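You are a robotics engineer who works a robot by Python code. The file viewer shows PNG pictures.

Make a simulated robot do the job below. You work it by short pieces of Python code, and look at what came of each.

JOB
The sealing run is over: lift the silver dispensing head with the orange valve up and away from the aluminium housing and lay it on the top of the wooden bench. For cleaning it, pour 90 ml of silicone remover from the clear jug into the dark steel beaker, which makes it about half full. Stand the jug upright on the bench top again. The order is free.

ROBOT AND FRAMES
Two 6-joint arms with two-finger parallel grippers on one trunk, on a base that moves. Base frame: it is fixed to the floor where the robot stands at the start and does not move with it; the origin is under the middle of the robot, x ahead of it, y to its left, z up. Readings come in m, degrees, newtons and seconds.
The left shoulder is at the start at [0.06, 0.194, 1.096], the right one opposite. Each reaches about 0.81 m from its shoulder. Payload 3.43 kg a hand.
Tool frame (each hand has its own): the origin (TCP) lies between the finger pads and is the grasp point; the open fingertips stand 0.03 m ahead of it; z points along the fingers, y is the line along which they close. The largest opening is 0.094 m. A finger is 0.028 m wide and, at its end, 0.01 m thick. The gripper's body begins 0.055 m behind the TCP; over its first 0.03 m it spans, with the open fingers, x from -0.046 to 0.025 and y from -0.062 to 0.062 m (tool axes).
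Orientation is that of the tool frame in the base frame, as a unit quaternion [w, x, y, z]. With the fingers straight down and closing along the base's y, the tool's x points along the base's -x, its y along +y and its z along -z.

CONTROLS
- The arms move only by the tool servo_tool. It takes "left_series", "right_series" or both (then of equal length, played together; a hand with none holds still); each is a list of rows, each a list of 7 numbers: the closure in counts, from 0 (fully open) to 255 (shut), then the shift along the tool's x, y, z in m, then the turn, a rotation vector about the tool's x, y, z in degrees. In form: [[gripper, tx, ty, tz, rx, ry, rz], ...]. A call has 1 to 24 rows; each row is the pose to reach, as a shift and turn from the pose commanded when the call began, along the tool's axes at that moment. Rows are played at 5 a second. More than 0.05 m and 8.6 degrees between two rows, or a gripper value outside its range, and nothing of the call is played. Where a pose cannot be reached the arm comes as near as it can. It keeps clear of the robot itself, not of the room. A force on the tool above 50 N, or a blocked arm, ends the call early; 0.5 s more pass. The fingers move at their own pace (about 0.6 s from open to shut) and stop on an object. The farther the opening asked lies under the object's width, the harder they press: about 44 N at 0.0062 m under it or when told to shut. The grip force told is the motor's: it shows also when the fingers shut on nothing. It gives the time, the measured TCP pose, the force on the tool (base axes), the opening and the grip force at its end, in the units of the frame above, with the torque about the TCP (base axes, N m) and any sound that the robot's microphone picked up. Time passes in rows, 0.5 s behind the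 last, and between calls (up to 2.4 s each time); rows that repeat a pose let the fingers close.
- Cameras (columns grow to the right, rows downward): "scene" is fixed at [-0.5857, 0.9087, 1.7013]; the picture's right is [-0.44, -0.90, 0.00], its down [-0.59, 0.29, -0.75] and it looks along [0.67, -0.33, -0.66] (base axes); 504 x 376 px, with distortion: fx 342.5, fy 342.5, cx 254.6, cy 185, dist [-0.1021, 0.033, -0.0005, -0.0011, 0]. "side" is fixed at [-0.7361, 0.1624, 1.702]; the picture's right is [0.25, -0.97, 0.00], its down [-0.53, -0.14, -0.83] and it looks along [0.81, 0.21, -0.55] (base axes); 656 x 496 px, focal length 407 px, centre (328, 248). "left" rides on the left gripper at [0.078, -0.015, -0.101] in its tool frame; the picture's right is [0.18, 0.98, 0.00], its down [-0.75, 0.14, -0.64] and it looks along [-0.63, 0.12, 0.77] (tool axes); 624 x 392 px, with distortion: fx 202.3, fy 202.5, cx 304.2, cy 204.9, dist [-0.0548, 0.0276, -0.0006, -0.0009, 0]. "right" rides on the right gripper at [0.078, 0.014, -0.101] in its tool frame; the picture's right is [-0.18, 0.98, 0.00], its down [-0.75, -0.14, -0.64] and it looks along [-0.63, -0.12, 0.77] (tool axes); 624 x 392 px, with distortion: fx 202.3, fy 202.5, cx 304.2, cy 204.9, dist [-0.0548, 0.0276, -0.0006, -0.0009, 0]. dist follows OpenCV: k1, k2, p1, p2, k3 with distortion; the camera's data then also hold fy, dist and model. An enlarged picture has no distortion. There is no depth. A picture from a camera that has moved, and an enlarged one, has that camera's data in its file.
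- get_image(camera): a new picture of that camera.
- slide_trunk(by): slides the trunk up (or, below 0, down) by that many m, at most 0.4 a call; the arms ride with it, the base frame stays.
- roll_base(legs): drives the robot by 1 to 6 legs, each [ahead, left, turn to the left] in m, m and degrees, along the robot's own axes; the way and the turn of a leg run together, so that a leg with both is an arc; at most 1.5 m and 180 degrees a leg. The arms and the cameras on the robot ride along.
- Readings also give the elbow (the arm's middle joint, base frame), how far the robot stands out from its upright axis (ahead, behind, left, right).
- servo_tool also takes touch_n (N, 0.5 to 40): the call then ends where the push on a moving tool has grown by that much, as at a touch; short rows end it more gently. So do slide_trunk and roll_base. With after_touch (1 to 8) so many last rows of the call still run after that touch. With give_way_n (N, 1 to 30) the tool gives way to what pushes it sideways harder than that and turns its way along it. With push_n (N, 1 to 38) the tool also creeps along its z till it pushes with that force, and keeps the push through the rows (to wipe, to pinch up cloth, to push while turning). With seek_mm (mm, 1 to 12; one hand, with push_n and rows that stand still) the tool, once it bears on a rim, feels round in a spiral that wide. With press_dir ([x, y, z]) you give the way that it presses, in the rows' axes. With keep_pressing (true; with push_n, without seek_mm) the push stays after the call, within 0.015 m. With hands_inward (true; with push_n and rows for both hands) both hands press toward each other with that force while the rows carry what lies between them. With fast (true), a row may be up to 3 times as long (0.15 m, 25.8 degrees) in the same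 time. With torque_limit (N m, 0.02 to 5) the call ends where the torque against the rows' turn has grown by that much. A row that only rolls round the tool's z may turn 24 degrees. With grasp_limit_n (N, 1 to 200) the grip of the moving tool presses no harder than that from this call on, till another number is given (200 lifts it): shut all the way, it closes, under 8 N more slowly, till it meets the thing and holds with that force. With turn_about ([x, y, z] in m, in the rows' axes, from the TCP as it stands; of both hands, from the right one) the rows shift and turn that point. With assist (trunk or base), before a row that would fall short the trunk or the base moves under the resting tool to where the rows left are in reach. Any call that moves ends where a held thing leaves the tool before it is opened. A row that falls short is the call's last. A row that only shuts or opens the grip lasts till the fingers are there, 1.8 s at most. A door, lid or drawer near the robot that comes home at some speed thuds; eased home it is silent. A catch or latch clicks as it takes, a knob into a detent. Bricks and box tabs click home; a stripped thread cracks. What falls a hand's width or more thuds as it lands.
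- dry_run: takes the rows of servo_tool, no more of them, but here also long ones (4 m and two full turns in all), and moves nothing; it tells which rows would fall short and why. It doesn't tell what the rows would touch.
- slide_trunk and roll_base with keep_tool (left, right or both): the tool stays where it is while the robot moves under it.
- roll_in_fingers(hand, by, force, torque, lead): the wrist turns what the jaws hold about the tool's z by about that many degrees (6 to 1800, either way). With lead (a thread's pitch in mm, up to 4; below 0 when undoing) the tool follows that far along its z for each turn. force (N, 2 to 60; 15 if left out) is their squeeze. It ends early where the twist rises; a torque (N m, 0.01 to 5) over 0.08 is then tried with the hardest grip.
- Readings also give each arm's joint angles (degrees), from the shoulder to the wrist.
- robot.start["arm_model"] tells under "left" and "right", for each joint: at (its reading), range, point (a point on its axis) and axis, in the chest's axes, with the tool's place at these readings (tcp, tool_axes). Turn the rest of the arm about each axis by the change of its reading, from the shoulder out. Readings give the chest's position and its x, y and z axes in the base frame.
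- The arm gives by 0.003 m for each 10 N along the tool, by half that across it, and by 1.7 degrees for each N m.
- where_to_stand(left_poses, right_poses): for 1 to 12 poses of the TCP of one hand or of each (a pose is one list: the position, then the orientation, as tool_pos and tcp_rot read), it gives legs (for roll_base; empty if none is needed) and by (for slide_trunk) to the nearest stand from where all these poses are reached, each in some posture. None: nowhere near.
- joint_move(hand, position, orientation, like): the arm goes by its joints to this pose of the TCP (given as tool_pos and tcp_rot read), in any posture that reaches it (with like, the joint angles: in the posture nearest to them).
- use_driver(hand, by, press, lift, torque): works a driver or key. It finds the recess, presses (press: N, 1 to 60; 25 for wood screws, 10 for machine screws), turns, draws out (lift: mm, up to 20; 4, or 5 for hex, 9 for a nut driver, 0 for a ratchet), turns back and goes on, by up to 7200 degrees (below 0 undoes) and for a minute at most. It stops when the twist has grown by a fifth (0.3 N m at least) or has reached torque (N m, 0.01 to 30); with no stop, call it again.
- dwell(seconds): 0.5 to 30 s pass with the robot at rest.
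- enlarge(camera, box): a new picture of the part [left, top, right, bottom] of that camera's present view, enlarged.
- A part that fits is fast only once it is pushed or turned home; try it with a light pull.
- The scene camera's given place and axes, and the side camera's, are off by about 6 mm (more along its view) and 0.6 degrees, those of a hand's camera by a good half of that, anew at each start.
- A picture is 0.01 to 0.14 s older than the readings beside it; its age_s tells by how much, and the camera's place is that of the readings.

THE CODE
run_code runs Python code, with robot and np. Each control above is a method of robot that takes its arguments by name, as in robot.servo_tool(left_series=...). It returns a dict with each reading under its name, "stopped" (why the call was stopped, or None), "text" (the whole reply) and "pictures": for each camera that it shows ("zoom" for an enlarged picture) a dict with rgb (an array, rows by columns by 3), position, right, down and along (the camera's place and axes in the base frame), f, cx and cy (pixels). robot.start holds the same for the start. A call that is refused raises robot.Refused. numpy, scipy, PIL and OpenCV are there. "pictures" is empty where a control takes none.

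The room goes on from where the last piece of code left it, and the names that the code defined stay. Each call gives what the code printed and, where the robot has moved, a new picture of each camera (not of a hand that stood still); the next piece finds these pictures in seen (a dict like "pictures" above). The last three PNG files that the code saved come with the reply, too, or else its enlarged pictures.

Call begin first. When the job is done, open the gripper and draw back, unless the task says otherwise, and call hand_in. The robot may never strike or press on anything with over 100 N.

Request:
begin()

```text
The code runs in /workdir/runs/start0.
time_s: 0.0
left_tool_pos: [0.2863, 0.3052, 1.3061]
left_tcp_rot: [0.001, -0.001, 1.0, 0.001]
left_ft_force: [-0.3, 0.2, -1.0]
left_ft_torque: [0.0, -0.01, 0.01]
left_opening: 0.094
left_gripper_force: 0.1
left_joint angles: [-9.5, -12.1, 0.0, 86.4, -20.9, 107.8, 3.5]
left_elbow: [0.0251, 0.3074, 1.3928]
right_tool_pos: [0.4108, -0.2836, 1.1991]
right_tcp_rot: [0.0, -0.001, 1.0, 0.0]
right_ft_force: [-0.1, -0.2, 0.7]
right_ft_torque: [0.0, 0.01, -0.02]
right_opening: 0.094
right_gripper_force: 0.1
right_joint angles: [-3.4, 6.0, 0.0, 89.7, -20.1, 85.8, 5.2]
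right_elbow: [0.1283, -0.2959, 1.3914]
trunk travel left (down, up): [-0.525, 0.065]
robot x, y, heading: [0.002, 0.0001, -0.2]
stands out: [0.457, 0.306, 0.37, 0.359]
chest position: [0.0002, 0.0007, 1.0959]
chest axes: [[1.0, 0.0, 0.0001], [0.0, 1.0, 0.0002], [-0.0001, -0.0002, 1.0]]
at 0 s; pictures: scene, right, left, side
```

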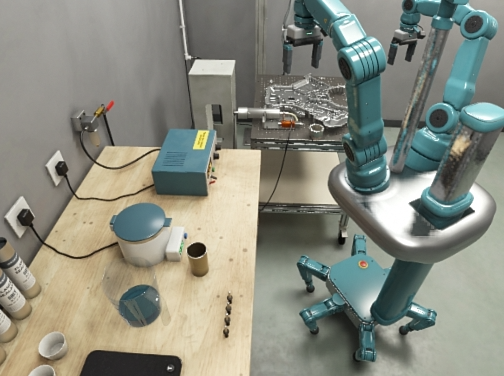

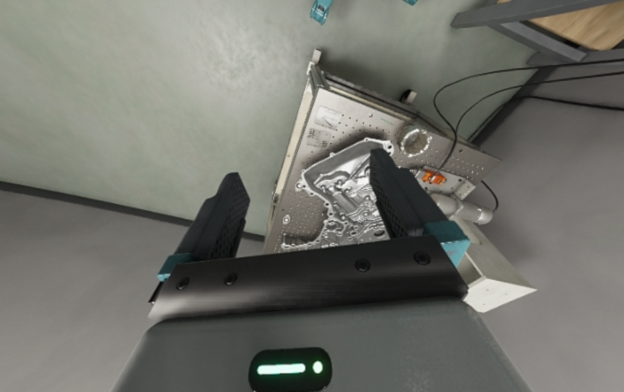

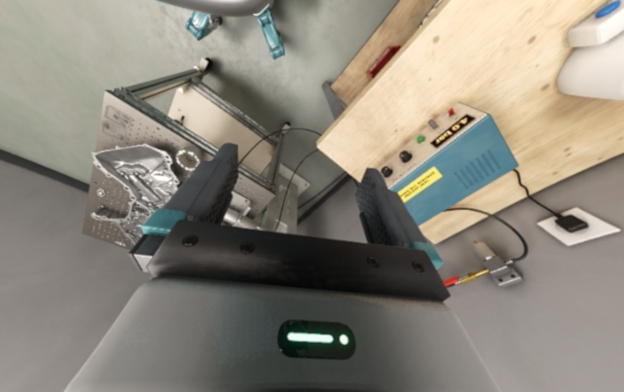

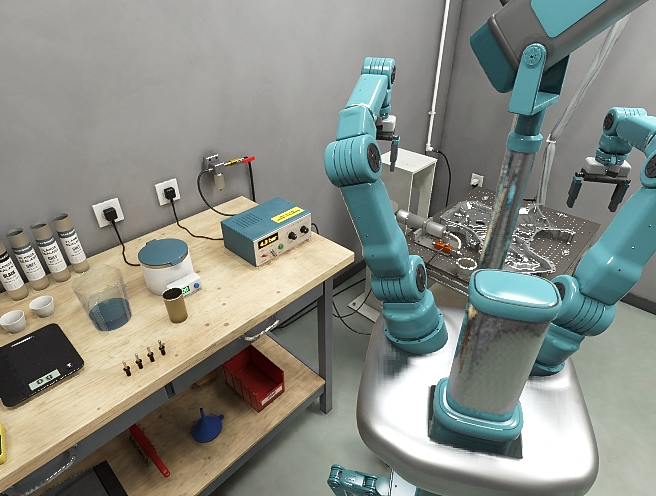

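```python
print(robot.start.keys())
print(robot.start['arm_model'])
from PIL import Image
def save(p,name):
    Image.fromarray(p['rgb']).save(name)
r=robot.enlarge(camera='scene',box=[220,60,360,165]); save(r['pictures']['zoom'],'a.png'); print(r['text'])
r=robot.enlarge(camera='scene',box=[90,190,250,350]); save(r['pictures']['zoom'],'b.png')
r=robot.enlarge(camera='side',box=[60,220,220,350]); save(r['pictures']['zoom'],'c.png')
for k,v in robot.start['pictures'].items():
    print(k,{a:b for a,b in v.items() if a!='rgb'})
```

```text
dict_keys(['stopped', 'text', 'time_s', 'left_tool_pos', 'left_tcp_rot', 'left_ft_force', 'left_ft_torque', 'left_opening', 'left_gripper_force', 'left_joint angles', 'left_elbow', 'right_tool_pos', 'right_tcp_rot', 'right_ft_force', 'right_ft_torque', 'right_opening', 'right_gripper_force', 'right_joint angles', 'right_elbow', 'trunk travel left (down, up)', 'robot x, y, heading', 'stands out', 'chest position', 'chest axes', 'pictures', 'arm_model'])
{'left': {'at': [-9.55, -12.08, 0.0, 86.43, -20.91, 107.77, 3.46], 'range': [[-129.0, 129.0], [-84.0, 118.0], [0.0, 0.0], [2.0, 147.0], [-164.0, 164.0], [-115.0, 115.0], [-172.0, 172.0]], 'point': [[0.0601, 0.1409, -0.1468], [0.0601, 0.1945, 0.0], [0.0404, 0.2297, 0.0866], [0.0281, 0.309, 0.2976], [0.1043, 0.3168, 0.3565], [0.286, 0.3058, 0.4155], [0.2862, 0.3059, 0.3455]], 'axis': [[0.0001, 0.3431, 0.9393], [0.1659, 0.9263, -0.3383], [0.0, 0.0, 0.0], [0.1659, 0.9263, -0.3383], [-0.9496, 0.0575, -0.3081], [0.06, 0.9982, 0.0012], [-0.0032, -0.001, 1.0]], 'slides': [False, False, False, False, False, False, False], 'tcp': [0.2867, 0.3061, 0.2105], 'tool_axes': [[-1.0, -0.0003, -0.0032], [-0.0003, 1.0, 0.001], [0.0032, 0.001, -1.0]]}, 'right': {'at': [-3.44, 6.05, 0.0, 89.7, -20.06, 85.77, 5.2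], 'range': [[-129.0, 129.0], [-84.0, 118.0], [0.0, 0.0], [2.0, 147.0], [-164.0, 164.0], [-115.0, 115.0], [-172.0, 172.0]], 'point': [[0.0601, -0.1407, -0.1468], [0.0601, -0.1942, 0.0], [0.0701, -0.2262, 0.0895], [0.1283, -0.2977, 0.2956], [0.2213, -0.3013, 0.3217], [0.4113, -0.284, 0.3077], [0.4113, -0.284, 0.2376]], 'axis': [[-0.0001, 0.3427, -0.9394], [-0.06, 0.9377, 0.3421], [0.0, 0.0, 0.0], [-0.06, 0.9377, 0.3421], [0.9932, 0.0904, -0.0737], [-0.0907, 0.9959, 0.0], [0.0, 0.0, -1.0]], 'slides': [False, False, False, False, False, False, False], 'tcp': [0.4113, -0.284, 0.1026], 'tool_axes': [[-1.0, 0.0, 0.0], [0.0, 1.0, 0.0], [0.0, 0.0, -1.0]]}}
3.49 times; it has an f, cx and cy of its own
scene {'position': array([-0.5857,  0.9087,  1.7013]), 'right': array([-0.4415, -0.8973,  0.    ]), 'down': array([-0.5937,  0.2921, -0.7498]), 'along': array([ 0.6728, -0.331 , -0.6616]), 'f': 342.5, 'cx': 254.6, 'cy': 185.0, 'fy': 342.5, 'dist': array([-0.1021,  0.033 , -0.0005, -0.0011,  0.    ]), 'model': 'radial', 'age_s': 0.014}
right {'position': array([ 0.3341, -0.2703,  1.2992]), 'right': array([0.1831, 0.9831, 0.0016]), 'down': array([ 0.7526, -0.1413,  0.6432]), 'along': array([ 0.6325, -0.1166, -0.7657]), 'f': 202.3, 'cx': 304.2, 'cy': 204.9, 'fy': 202.5, 'dist': array([-0.0548,  0.0276, -0.0006, -0.0009,  0.    ]), 'model': 'radial', 'age_s': 0.042}
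left {'position': array([0.2079, 0.2919, 1.4069]), 'right': array([-1.851e-01,  9.828e-01, -3.000e-04]), 'down': array([0.7507, 0.1415, 0.6453]), 'along': array([ 0.6343,  0.1192, -0.7639]), 'f': 202.3, 'cx': 304.2, 'cy': 204.9, 'fy': 202.5, 'dist': array([-0.0548,  0.0276, -0.0006, -0.0009,  0.    ]), 'model': 'radial', 'age_s': 0.035}
side {'position': array([-0.7361,  0.1624,  1.702 ]), 'right': array([ 0.2508, -0.968 ,  0.    ]), 'down': array([-0.5348, -0.1386, -0.8336]), 'along': array([ 0.8069,  0.2091, -0.5524]), 'f': 407.0, 'cx': 328.0, 'cy': 248.0, 'age_s': 0.033}
at 0 s; pictures: a.png, b.png, c.png
```

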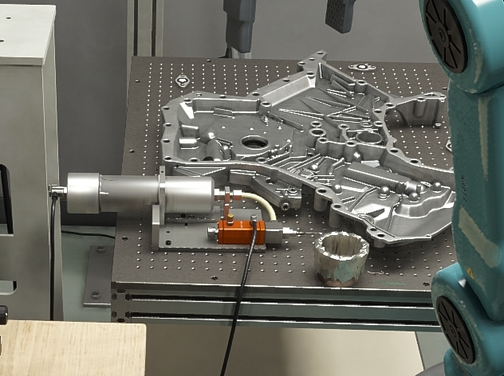

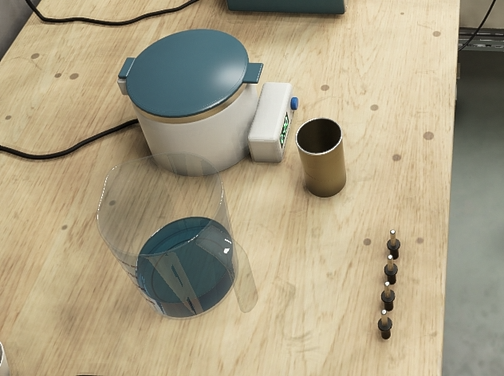

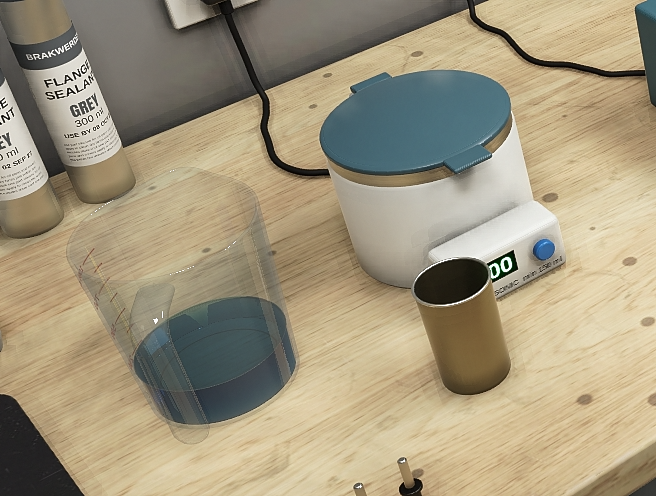

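```python
r=robot.enlarge(camera='scene',box=[228,90,328,150]); save(r['pictures']['zoom'],'a.png'); print(r['text'])
r=robot.enlarge(camera='side',box=[380,190,500,290]); save(r['pictures']['zoom'],'b.png')
r=robot.enlarge(camera='right',box=[370,100,530,250]); save(r['pictures']['zoom'],'c.png')
print({a:b for a,b in r['pictures']['zoom'].items() if a!='rgb'})
```

```text
4.98 times; it has an f, cx and cy of its own
{'position': array([ 0.3341, -0.2703,  1.2992]), 'right': array([0.1831, 0.9831, 0.0016]), 'down': array([ 0.7526, -0.1413,  0.6432]), 'along': array([ 0.6325, -0.1166, -0.7657]), 'f': 510.1, 'cx': -64.2, 'cy': 271.2, 'age_s': 0.042}
at 0 s; pictures: a.png, b.png, c.png
```

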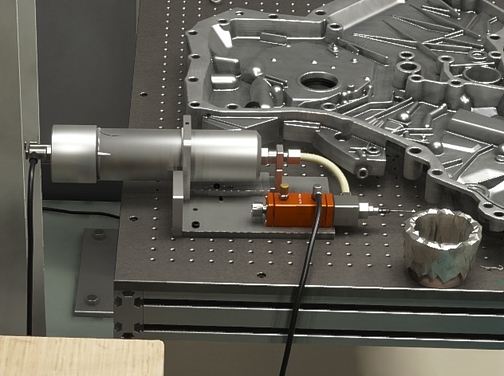

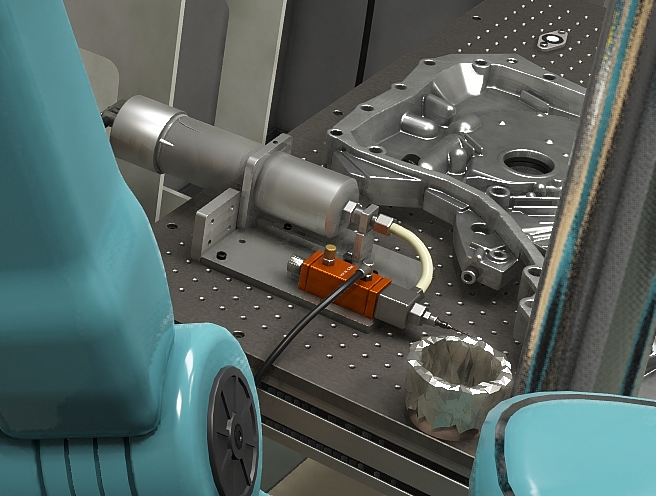

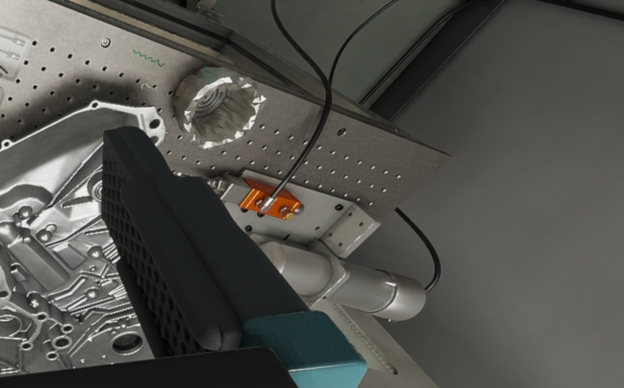

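```python
import cv2
from scipy.spatial.transform import Rotation as Rot
np.set_printoptions(precision=4,suppress=True)
def ray(p,u,v):
    fx=p['f']; fy=p.get('fy',fx)
    if 'dist' in p and p['dist'] is not None:
        K=np.array([[fx,0,p['cx']],[0,fy,p['cy']],[0,0,1]])
        x,y=cv2.undistortPointsIter(np.array([[[u,v]]],float),K,np.array(p['dist'],float),None,None,(3,100,1e-9))[0,0]
    else:
        x=(u-p['cx'])/fx; y=(v-p['cy'])/fy
    d=x*np.array(p['right'])+y*np.array(p['down'])+np.array(p['along'])
    return np.array(p['position']),d/np.linalg.norm(d)
def proj(p,X):
    X=np.atleast_2d(np.array(X,float))-np.array(p['position'])
    c=np.stack([X@np.array(p['right']),X@np.array(p['down']),X@np.array(p['along'])],1)
    fx=p['f']; fy=p.get('fy',fx)
    K=np.array([[fx,0,p['cx']],[0,fy,p['cy']],[0,0,1]])
    d=np.array(p['dist'],float) if 'dist' in p else np.zeros(5)
    return cv2.projectPoints(c,np.zeros(3),np.zeros(3),K,d)[0][:,0]
def tri(*obs):
    A=np.zeros((3,3));b=np.zeros(3);rs=[]
    for p,u,v in obs:
        o,d=ray(p,u,v);M=np.eye(3)-np.outer(d,d);A+=M;b+=M@o;rs.append((o,M))
    X=np.linalg.solve(A,b)
    return X,[round(float(np.linalg.norm(M@(X-o))),4) for o,M in rs]
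def onz(p,u,v,z):
    o,d=ray(p,u,v);return o+d*(z-o[2])/d[2]
def zoom(cam,box,name=None):
    p=robot.enlarge(camera=cam,box=box)['pictures']['zoom']
    if name: save(p,name)
    return p
S0=robot.start['pictures']
sA=zoom('scene',[228,90,328,150]); dA=zoom('side',[380,190,500,290]); rA=zoom('right',[370,100,530,250])
sB=zoom('scene',[90,190,250,350]); dB=zoom('side',[60,220,220,350])
print('brass knob',tri((sA,285,186),(dA,330,249),(rA,290,216)))
print('hose fitting',tri((sA,318,189),(dA,367,266),(rA,266,204)))
print('cup',tri((sA,442,228),(dA,459,364),(rA,226,110)))
print('table corner',tri((sA,114,283),(rA,451,155)))
print('cyl end',tri((sA,50,152),(dA,120,118)))
print('cyl front',tri((sA,262,155),(dA,347,209)))
print('needle tip',tri((sA,404,211),(dA,470,337)))
print('plate corner',tri((sA,174,231),(dA,192,262),(rA,353,202)))
print('beaker top',tri((sB,319,136),(dB,451,281)))
print('ultrasonic knob',tri((sB,295,103),(dB,544,249)))
print('bench corner',tri((S0['scene'],261,150),(S0['side'],354,253),(S0['left'],317,146)))
print('nozzle1',tri((sB,393,232),(dB,402,460)))
print('liquid centre',tri((sB,184,262),(dB,209,347)))
```

```text
brass knob (array([0.7431, 0.0768, 0.7955]), [0.0117, 0.0123, 0.0033])
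hose fitting (array([0.7237, 0.0473, 0.7942]), [0.0117, 0.0136, 0.0032])
cup (array([ 0.595 , -0.0208,  0.7986]), [0.0109, 0.0134, 0.0038])
table corner (array([0.7281, 0.2867, 0.7368]), [0.0042, 0.0042])
cyl end (array([0.9288, 0.2652, 0.79  ]), [0.0132, 0.0132])
cyl front (array([0.8323, 0.0572, 0.7817]), [0.0117, 0.0117])
needle tip (array([ 0.7083, -0.0482,  0.7499]), [0.0106, 0.0106])
plate corner (array([0.7778, 0.1863, 0.7464]), [0.0078, 0.0098, 0.003])
beaker top (array([-0.0073,  0.7971,  0.9735]), [0.0039, 0.0039])
ultrasonic knob (array([0.1063, 0.7987, 0.9138]), [0.0043, 0.0043])
bench corner (array([0.4338, 0.3732, 0.885 ]), [0.0073, 0.0089, 0.0061])
nozzle1 (array([-0.1389,  0.7606,  0.9338]), [0.0038, 0.0038])
liquid centre (array([-0.0616,  0.9782,  0.9167]), [0.0036, 0.0036])
at 0 s; pictures: 010_zoom.png, 011_zoom.png, 012_zoom.png
```

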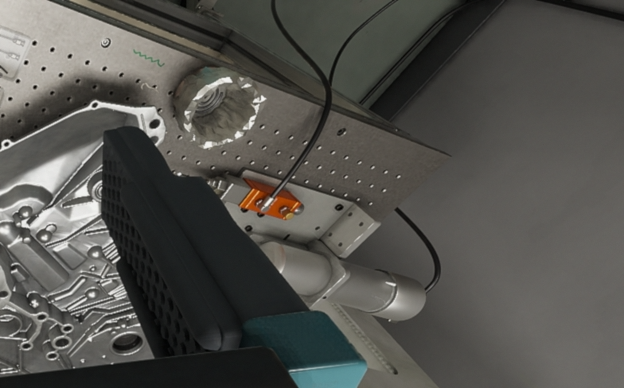

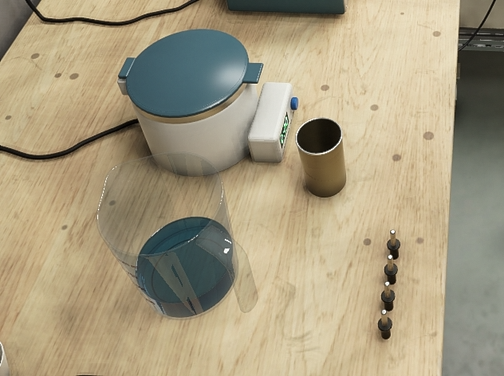

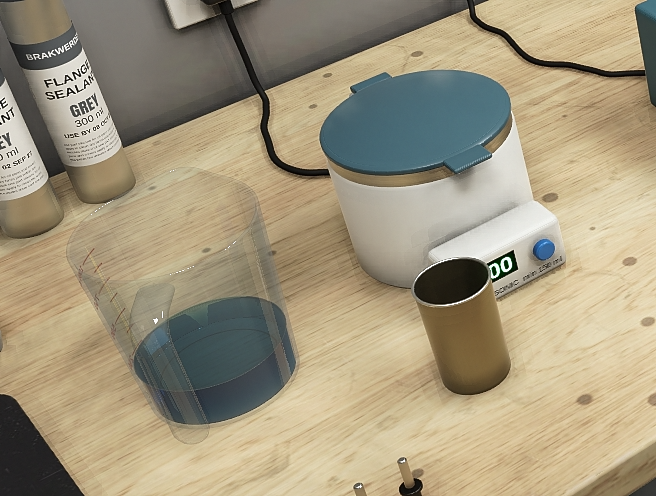

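```python
def topmap(p,z,xr,yr,res=0.002,name=None,grid=0.1):
    # image: up = +x, left = +y
    xs=np.arange(xr[1],xr[0],-res); ys=np.arange(yr[1],yr[0],-res)
    X,Y=np.meshgrid(xs,ys,indexing='ij')
    P=np.stack([X.ravel(),Y.ravel(),np.full(X.size,z)],1)
    C=P-np.array(p['position'])
    c=np.stack([C@np.array(p['right']),C@np.array(p['down']),C@np.array(p['along'])],1)
    x=c[:,0]/c[:,2];y=c[:,1]/c[:,2]
    bad=(c[:,2]<=0.01)|(x*x+y*y>5)
    if 'dist' in p:
        k1,k2,p1,p2,k3=p['dist'];r2=x*x+y*y;f=1+k1*r2+k2*r2**2+k3*r2**3
        x,y=x*f+2*p1*x*y+p2*(r2+2*x*x),y*f+p1*(r2+2*y*y)+2*p2*x*y
    u=x*p['f']+p['cx'];v=y*p.get('fy',p['f'])+p['cy'];u[bad]=-10
    im=cv2.remap(np.ascontiguousarray(p['rgb']),u.reshape(X.shape).astype('f4'),v.reshape(X.shape).astype('f4'),cv2.INTER_CUBIC)
    if grid:
        for gx in np.arange(np.ceil(xr[0]/grid)*grid,xr[1],grid):
            r=int(round((xr[1]-gx)/res));ov=im.copy();cv2.line(ov,(0,r),(im.shape[1],r),(255,0,0),1);im=cv2.addWeighted(im,.7,ov,.3,0);cv2.putText(im,'%.2f'%gx,(2,r-2),0,0.4,(255,255,0),1)
        for gy in np.arange(np.ceil(yr[0]/grid)*grid,yr[1],grid):
            r=int(round((yr[1]-gy)/res));ov=im.copy();cv2.line(ov,(r,0),(r,im.shape[0]),(255,0,0),1);im=cv2.addWeighted(im,.7,ov,.3,0);cv2.putText(im,'%.2f'%gy,(r+2,12),0,0.4,(255,255,0),1)
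    if name: Image.fromarray(im).save(name)
    return im
topmap(S0['side'],0.885,(-0.7,1.1),(-0.6,1.6),0.002,'a.png');
topmap(S0['scene'],0.885,(-0.7,1.1),(-0.6,1.6),0.002,'b.png');
topmap(S0['left'],0.885,(-0.2,1.2),(-0.6,1.2),0.002,'c.png');
```

```text
at 0 s; pictures: a.png, b.png, c.png
```

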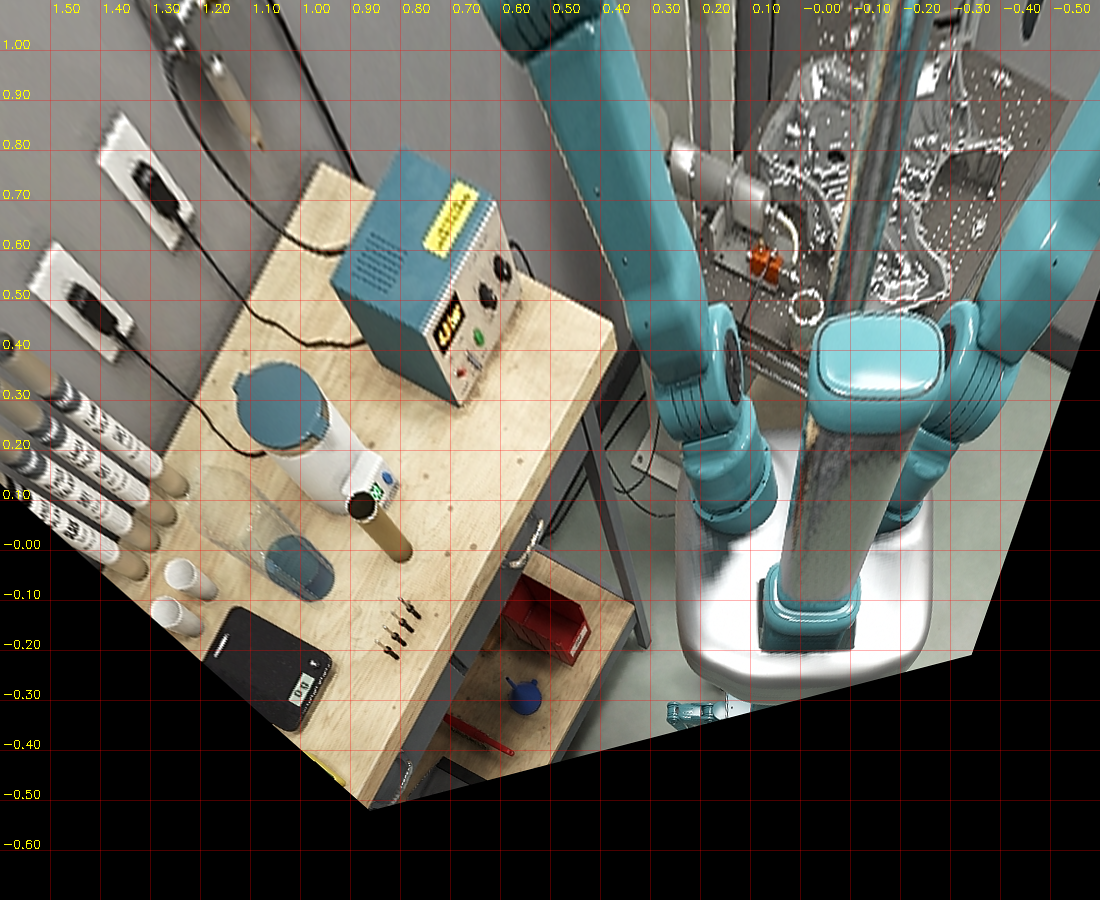

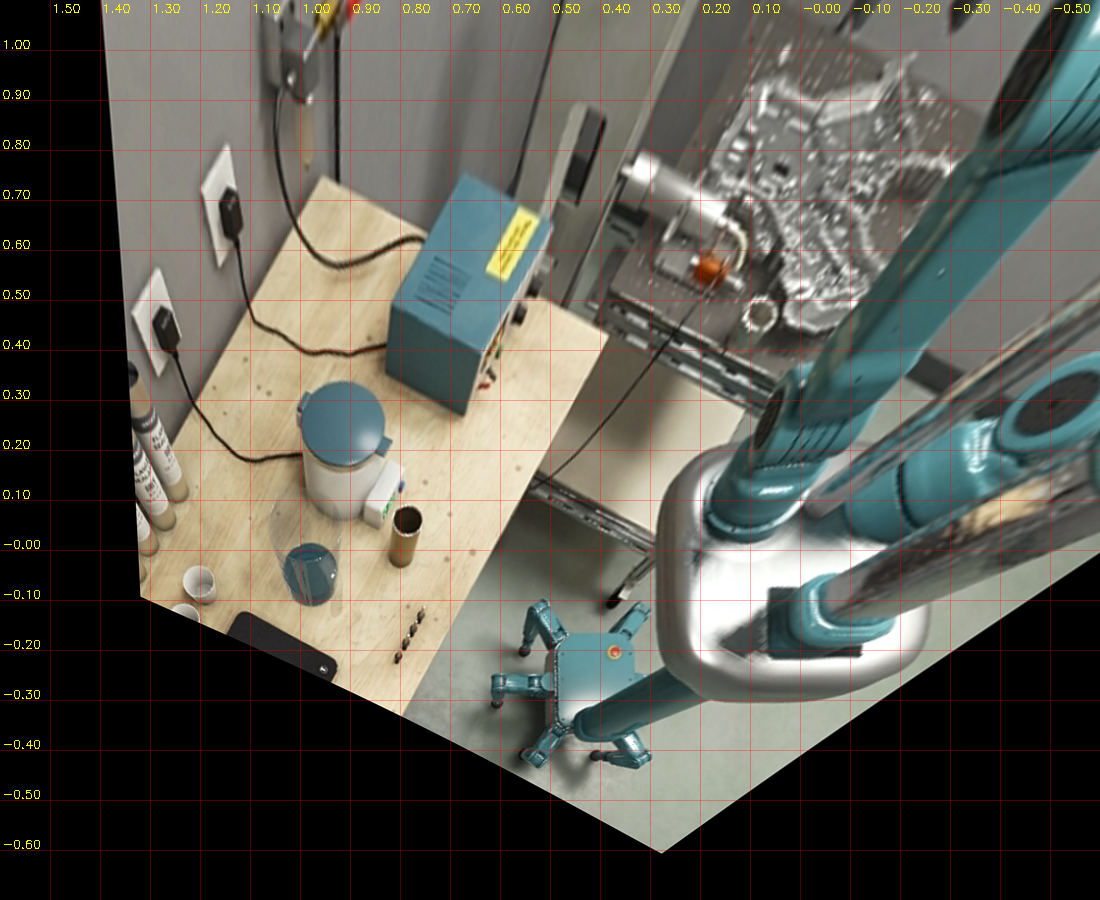

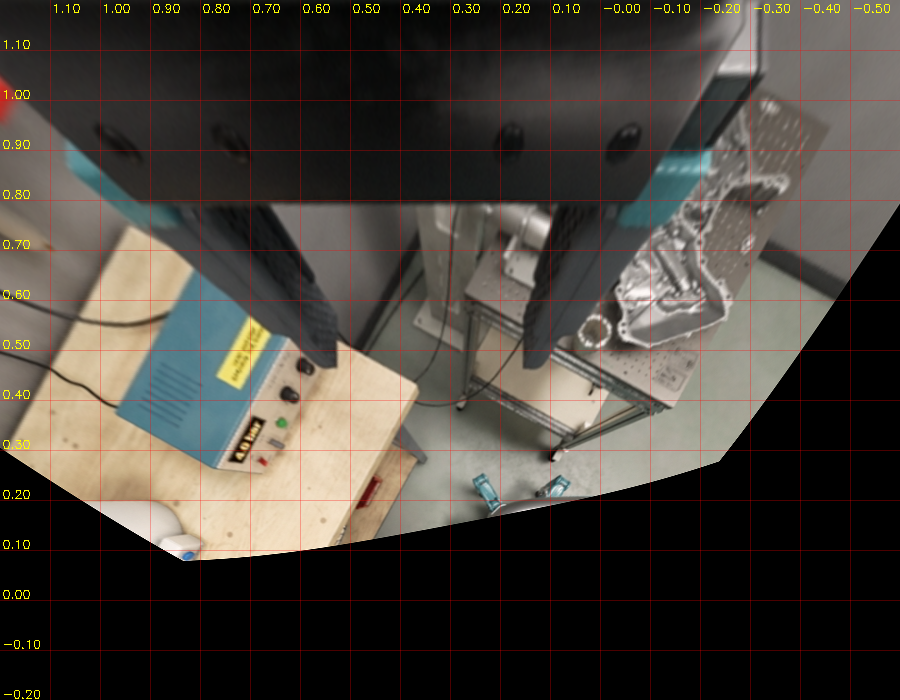

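```python
ST={k:v for k,v in robot.start.items()}
GR={'left':0,'right':0}
def upd(r):
    for k,v in r.items():
        if k not in('pictures',): ST[k]=v
    return r
def q2R(q): return Rot.from_quat([q[1],q[2],q[3],q[0]])
def R2q(R):
    q=R.as_quat();return [float(q[3]),float(q[0]),float(q[1]),float(q[2])]
def pose(h): return np.array(ST[h+'_tool_pos'],float),q2R(ST[h+'_tcp_rot'])
def mkR(z,y=None,x=None):
    z=np.array(z,float);z/=np.linalg.norm(z)
    if y is not None:
        y=np.array(y,float);y-=z*(y@z);y/=np.linalg.norm(y);x=np.cross(y,z)
    else:
        x=np.array(x,float);x-=z*(x@z);x/=np.linalg.norm(x);y=np.cross(z,x)
    return Rot.from_matrix(np.stack([x,y,z],1))
def down(yaw,pitch=0):
    # yaw: heading of -tool x ; pitch>0 : fingers lean forward
    return Rot.from_euler('z',yaw,degrees=True)*Rot.from_euler('y',-pitch,degrees=True)*mkR([0,0,-1],y=[0,1,0])
def rel(p0,R0,p,R,g):
    return [float(g)]+[float(a) for a in R0.inv().apply(p-p0)]+[float(a) for a in (R0.inv()*R).as_rotvec(degrees=True)]
def interp(p0,R0,p1,R1,step=0.03,astep=6,ease=False):
    rv=(R0.inv()*R1).as_rotvec()
    n=max(1,int(np.ceil(max(np.linalg.norm(p1-p0)/step,np.degrees(np.linalg.norm(rv))/astep)*(1.5 if ease else 1))))
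    ts=np.arange(1,n+1)/n
    if ease: ts=3*ts**2-2*ts**3
    return [(p0+(p1-p0)*t,R0*Rot.from_rotvec(rv*t)) for t in ts]
def brief(h):
    p,R=pose(h)
    print(h,'t',ST['time_s'],'pos',p,'z',R.as_matrix()[:,2].round(3),'y',R.as_matrix()[:,1].round(3),'F',ST[h+'_ft_force'],'T',ST[h+'_ft_torque'],'open',ST[h+'_opening'],'gf',ST[h+'_gripper_force'],'J',ST[h+'_joint angles'],'stop',ST['stopped'])
def play(h,path,g=None,**kw):
    if g is not None: GR[h]=g
    p0,R0=pose(h)
    for i in range(0,len(path),24):
        ch=path[i:i+24]
        r=upd(robot.servo_tool(**{h+'_series':[rel(p0,R0,p,R,GR[h]) for p,R in ch]},**kw))
        extra=[l for l in r['text'].split('\n') if not any(l.startswith(s) for s in('left_','right_','time_s','trunk travel','robot x','stands out','chest '))]
        if extra: print(extra)
        if r['stopped']: break
        p0,R0=ch[-1]
    return r
def go(h,p=None,R=None,step=0.03,astep=6,ease=False,g=None,quiet=False,**kw):
    p0,R0=pose(h)
    p=p0 if p is None else np.array(p,float); R=R0 if R is None else R
    r=play(h,interp(p0,R0,p,R,step,astep,ease),g,**kw)
    if not quiet: brief(h)
    return r
def dry(h,poses):
    p0,R0=pose(h)
    r=robot.dry_run(**{h+'_series':[rel(p0,R0,np.array(p,float),R,GR[h]) for p,R in poses]})
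    print(r['text']);return r
def img(cam,name=None):
    p=robot.get_image(camera=cam)['pictures'][cam]
    if name: save(p,name)
    return p
dry('left',[([0.55,0.2,1.2],down(-15)),([0.68,0.12,1.1],down(-27,-15))])
dry('left',[([0.55,0.2,1.2],down(-15)),([0.68,0.12,1.1],down(-27,0))])
dry('left',[([0.55,0.2,1.2],down(-15)),([0.85,0.13,0.8],down(62,0))])
```

```text
left hand would fall short: row 2 (row 2: joint 5 at its end (1 is at the shoulder); short by 0.138 m and 15.0 degrees; no clear posture reaches the last pose from here; it does with the base 0.2 m ahead and 0.0 to the left; with assist the robot looks for a place from which the rows are in reach)
left hand would fall short: row 2 (row 2: the arm is stretched; short by 0.113 m and 7.0 degrees; no clear posture reaches the last pose from here; it does with the base 0.2 m ahead and 0.0 to the left; it does with the tool turned by [-14.0, -27.0, 0.0] degrees about the base axes; with assist the robot looks for a place from which the rows are in reach)
left hand would fall short: row 2 (row 2: the arm is stretched; short by 0.367 m and 56.0 degrees; no clear posture reaches the last pose from here; it does with the base 0.3 m ahead and 0.0 to the left; with assist the robot looks for a place from which the rows are in reach)
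at 0 s; pictures: scene, side
```

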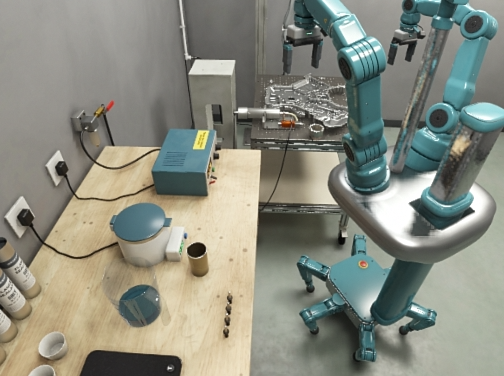

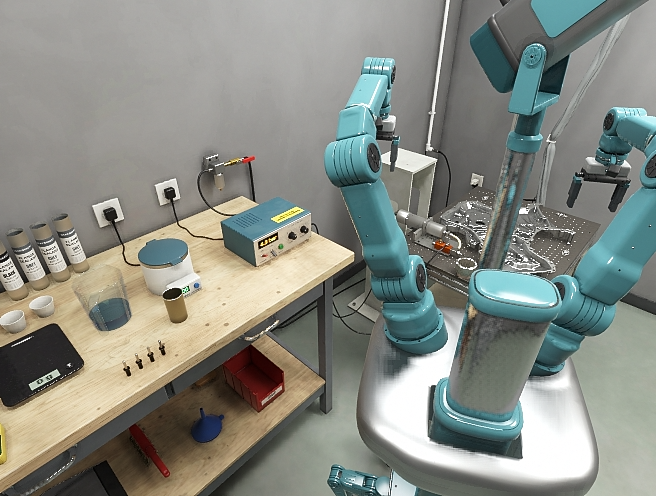

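```python
AM=robot.start['arm_model']
from scipy.optimize import least_squares
def fk(h,q,pts=False):
    m=AM[h];T=np.eye(4);P=[]
    for i in range(7):
        pt=np.array(m['point'][i]);P.append(T[:3,:3]@pt+T[:3,3])
        ax=np.array(m['axis'][i])
        if np.linalg.norm(ax)<.5: continue
        R=Rot.from_rotvec(ax/np.linalg.norm(ax)*np.radians(q[i]-m['at'][i])).as_matrix()
        Ti=np.eye(4);Ti[:3,:3]=R;Ti[:3,3]=pt-R@pt;T=T@Ti
    p=T[:3,:3]@np.array(m['tcp'])+T[:3,3];R=T[:3,:3]@np.array(m['tool_axes']).T
    return (p,R,P) if pts else (p,R)
IDX=[0,1,3,4,5,6]
def chest(x=None,y=None,hd=None,z=None):
    if x is None: return np.array(ST['chest position']),np.array(ST['chest axes']).T
    return np.array([x,y,z]),Rot.from_euler('z',hd,degrees=True).as_matrix()
def ik(h,p,R,ch=None,q0=None):
    c,C=ch or chest()
    pl=C.T@(np.array(p)-c);Rl=C.T@R.as_matrix()
    rg=np.array(AM[h]['range'])[IDX]
    q0=np.array(ST[h+'_joint angles'] if q0 is None else q0,float)
    def f(x):
        q=np.zeros(7);q[IDX]=x;a,b=fk(h,q)
        return np.r_[(a-pl)*100,Rot.from_matrix(b@Rl.T).as_rotvec()*20]
    s=least_squares(f,np.clip(q0[IDX],rg[:,0]+.01,rg[:,1]-.01),bounds=(rg[:,0],rg[:,1]),max_nfev=60)
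    q=np.zeros(7);q[IDX]=s.x
    return q,float(np.linalg.norm(s.fun))
def ikpath(h,poses,ch=None,q0=None,pr=True):
    out=[]
    for p,R in poses:
        q0,e=ik(h,p,R,ch,q0);out.append((q0,e))
        if pr: print(np.round(p,3),q0.round(0),round(e,2))
    return out
ikpath('left',[([0.5,0.25,1.2],down(0,10)),([0.55,0.25,1.15],down(0,20))])
go('left',[0.5,0.25,1.2],down(0,12))
```

```text
[0.5  0.25 1.2 ] [ -8.  17.   0.  78. -21.  78.   9.] 0.0
[0.55 0.25 1.15] [ -5.  20.   0.  85. -24.  58.  11.] 0.0
["left joints allow a turn about the tool's z of: [180.0, -160.0]"]
left t 2.4 pos [0.4998 0.2511 1.203 ] z [ 0.207  0.    -0.978] y [-0.004  1.    -0.   ] F [-0.1, 0.2, -0.4] T [0.02, -0.03, -0.02] open 0.094 gf 0.0 J [-7.3, 15.4, 0.0, 79.8, -21.8, 75.9, 9.0] stop None
at 2 s; pictures: scene, left, side
```

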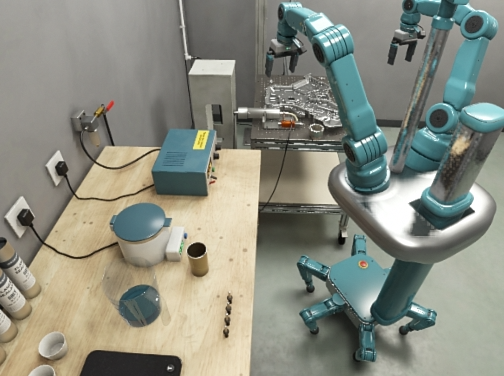

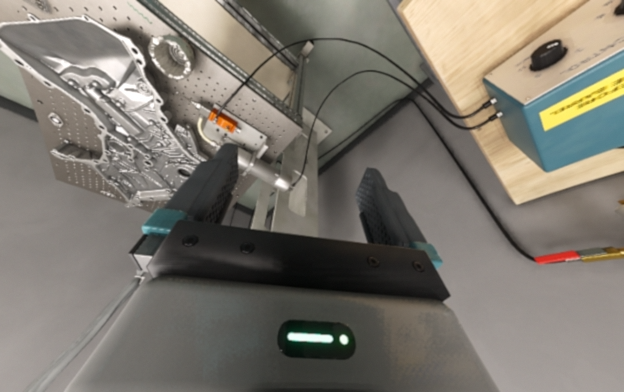

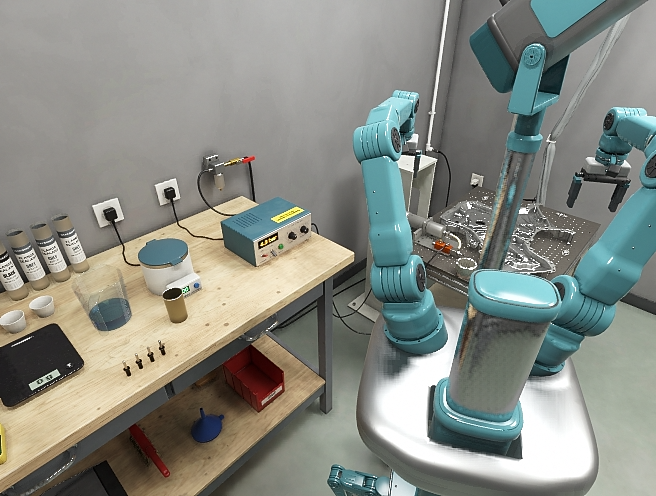

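```python
L1=seen['left']
l1a=zoom('left',[160,70,330,210],'a.png')
l1b=zoom('left',[200,0,540,215],'b.png')
go('left',[0.54,0.12,1.15],down(20,20))
L2=img('left')
l2a=zoom('left',[140,30,400,200],'c.png')
```

```text
["left joints allow a turn about the tool's z of: [220.0, -110.0]"]
left t 3.9 pos [0.5375 0.1208 1.1478] z [ 0.327  0.12  -0.937] y [-0.337  0.942  0.004] F [-0.1, -1.1, -0.3] T [0.03, -0.01, 0.0] open 0.094 gf 0.1 J [-23.1, 26.6, 0.0, 85.5, -35.7, 64.0, 54.1] stop None
at 4 s; pictures: scene, left, side, a.png, b.png, c.png
```

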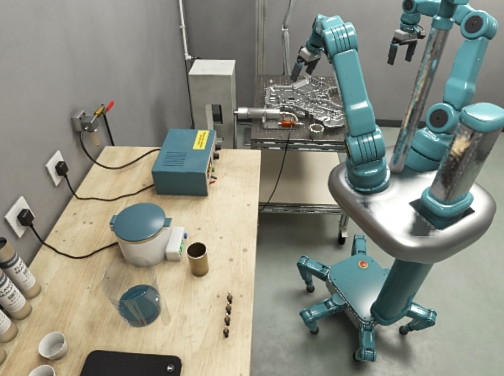

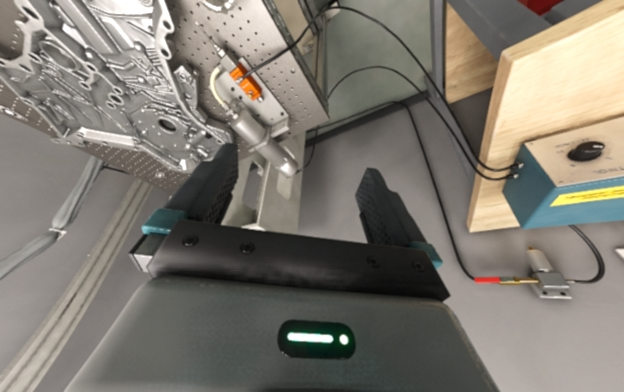

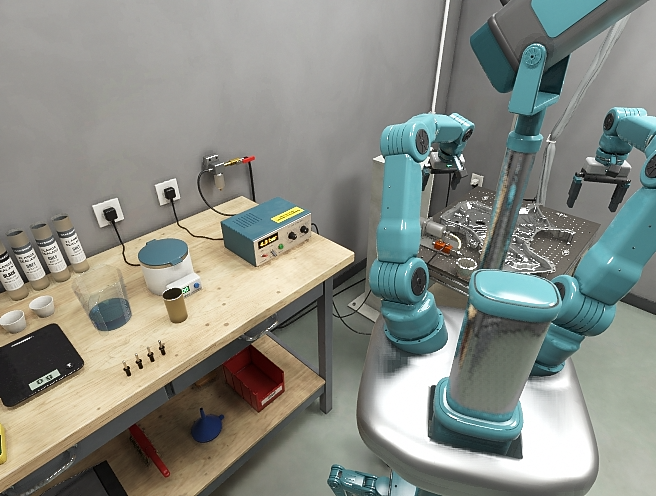

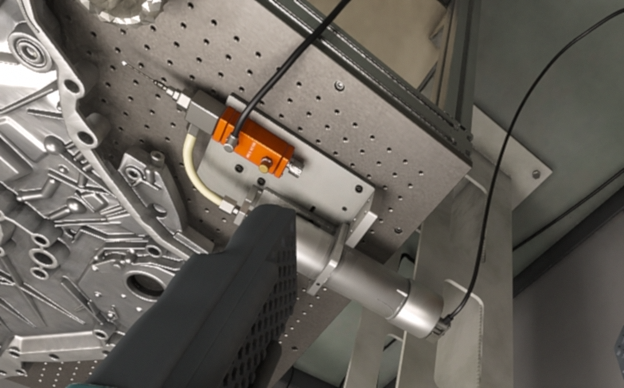

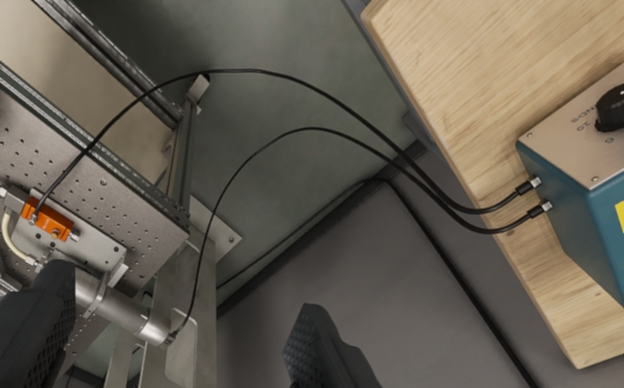

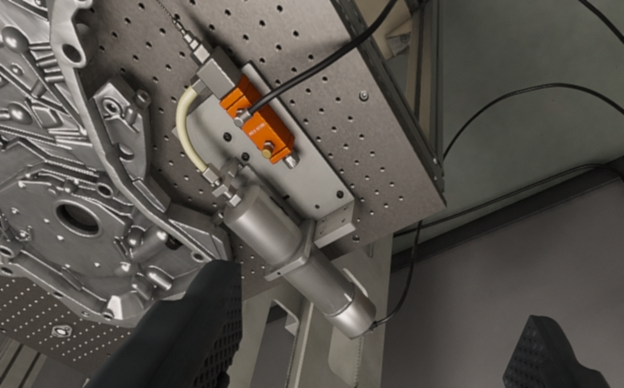

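```python
print('knob',tri((l1a,262,169),(l2a,267,154),(rA,290,216)))
print('fit',tri((l1a,229,148),(l2a,239,120),(rA,266,204)))
print('plate bolt',tri((l1a,358,188),(l2a,339,195),(rA,341,207)))
print('plate c1',tri((l1a,230,95),(l2a,247,62),(rA,243,170)))
print('plate c2',tri((l1a,376,188),(l2a,356,200),(rA,353,202)))
print('table bolt',tri((l1a,339,86),(l2a,363,96),(rA,342,132)))
print('table corner',tri((l1a,471,166),(l2a,445,206),(rA,451,155)))
print('flange top corner',tri((l1a,310,293),(l2a,266,277)))
print('rear fitting',tri((l1a,443,325),(l2a,373,326)))
print('ctrl plug1',tri((L1,492,102),(L2,520,166),))
print('ctrl plug2',tri((L1,499,115),(L2,516,176),))
print('bench corner',tri((L1,400,5),(L2,502,53),(S0['left'],317,146)))
print('bench back corner',tri((L1,515,204),(L2,470,232)))
topmap(l2a,0.785,(0.6,1.0),(-0.1,0.4),0.0005,'a.png',0.05);
topmap(l1a,0.785,(0.6,1.0),(-0.1,0.4),0.0005,'b.png',0.05);
topmap(rA,0.785,(0.6,1.0),(-0.1,0.4),0.0005,'c.png',0.05);
```

```text
knob (array([0.73  , 0.0712, 0.8105]), [0.0024, 0.0029, 0.0017])
fit (array([0.713 , 0.042 , 0.8082]), [0.0012, 0.0019, 0.0017])
plate bolt (array([0.7596, 0.1558, 0.7719]), [0.0026, 0.0024, 0.0009])
plate c1 (array([0.6892, 0.0327, 0.7629]), [0.0024, 0.0018, 0.0015])
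plate c2 (array([0.7605, 0.1748, 0.7645]), [0.0029, 0.0035, 0.0016])
table bolt (array([0.6615, 0.1347, 0.7598]), [0.0024, 0.0018, 0.0015])
table corner (array([0.7174, 0.27  , 0.7579]), [0.002, 0.0016, 0.0007])
flange top corner (array([0.8542, 0.1154, 0.8419]), [0.0005, 0.0005])
rear fitting (array([0.8854, 0.2691, 0.8259]), [0.0024, 0.0024])
ctrl plug1 (array([0.4955, 0.5588, 0.9377]), [0.0016, 0.0016])
ctrl plug2 (array([0.5115, 0.5903, 0.9373]), [0.0014, 0.0014])
bench corner (array([0.4292, 0.3684, 0.8721]), [0.0069, 0.0037, 0.0051])
bench back corner (array([0.7331, 0.9105, 0.9052]), [0.0017, 0.0017])
at 4 s; pictures: a.png, b.png, c.png
```

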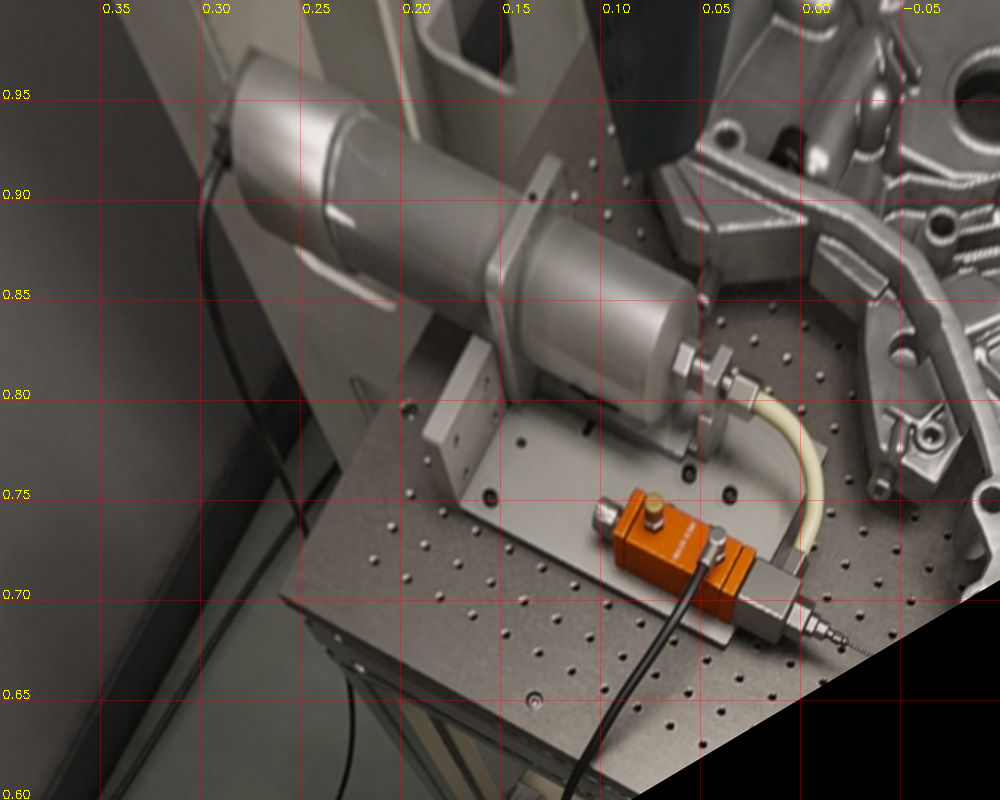

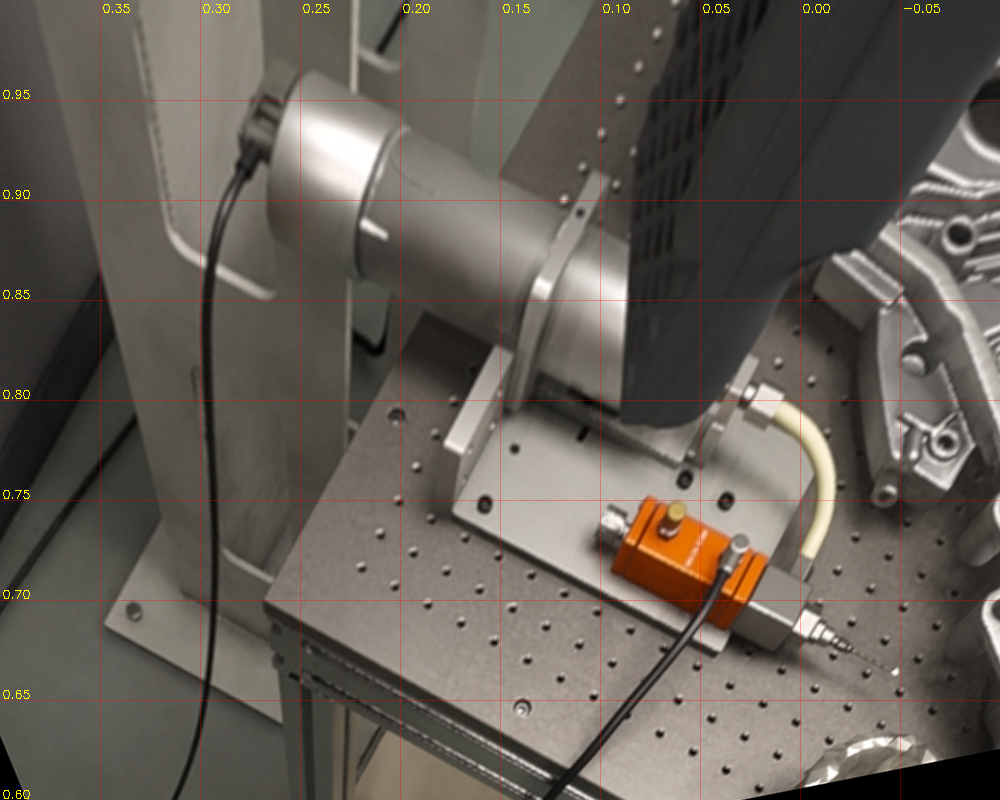

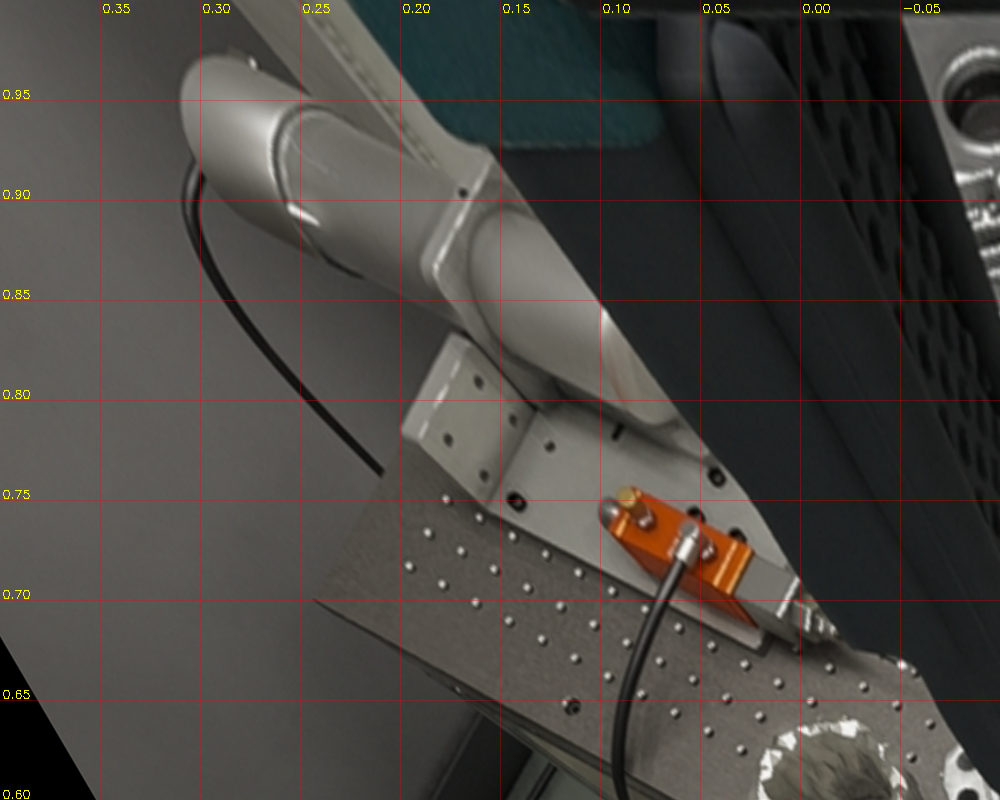

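```python
ikpath('left',[([0.4,0.4,1.22],down(40,15)),([0.2,0.55,1.2],down(63,15)),([0.05,0.65,1.2],down(80,20))])
go('left',[0.42,0.38,1.22],down(40,15),step=0.04)
L3=img('left','a.png')
go('left',[0.22,0.58,1.2],down(63,20),step=0.04)
L4=img('left','b.png')
topmap(L4,0.885,(-0.2,0.7),(0.2,1.2),0.001,'c.png',0.1);
```

```text
[0.4  0.4  1.22] [ 10.  -2.   0.  91. -28.  75.  32.] 0.0
[0.2  0.55 1.2 ] [ 58. -16.   0.  98. -12.  66.   6.] 0.0
[0.05 0.65 1.2 ] [ 95.  -7.   0.  86.   7.  62. -16.] 0.0
["left joints allow a turn about the tool's z of: [200.0, -130.0]"]
left t 6.7 pos [0.424  0.3797 1.2179] z [ 0.192  0.163 -0.968] y [-0.644  0.765  0.001] F [0.5, -0.3, -0.8] T [0.0, 0.0, 0.0] open 0.094 gf 0.1 J [5.8, 1.7, 0.0, 88.2, -28.4, 76.2, 35.7] stop None
["left joints allow a turn about the tool's z of: [170.0, -160.0]"]
left t 9.5 pos [0.2197 0.5777 1.1993] z [ 0.161  0.306 -0.938] y [-0.889  0.457 -0.004] F [-0.6, -0.5, 0.3] T [-0.02, 0.01, 0.02] open 0.094 gf 0.0 J [57.6, -13.1, 0.0, 96.0, -12.8, 60.1, 6.3] stop None
at 10 s; pictures: scene, left, side, a.png, b.png, c.png
```

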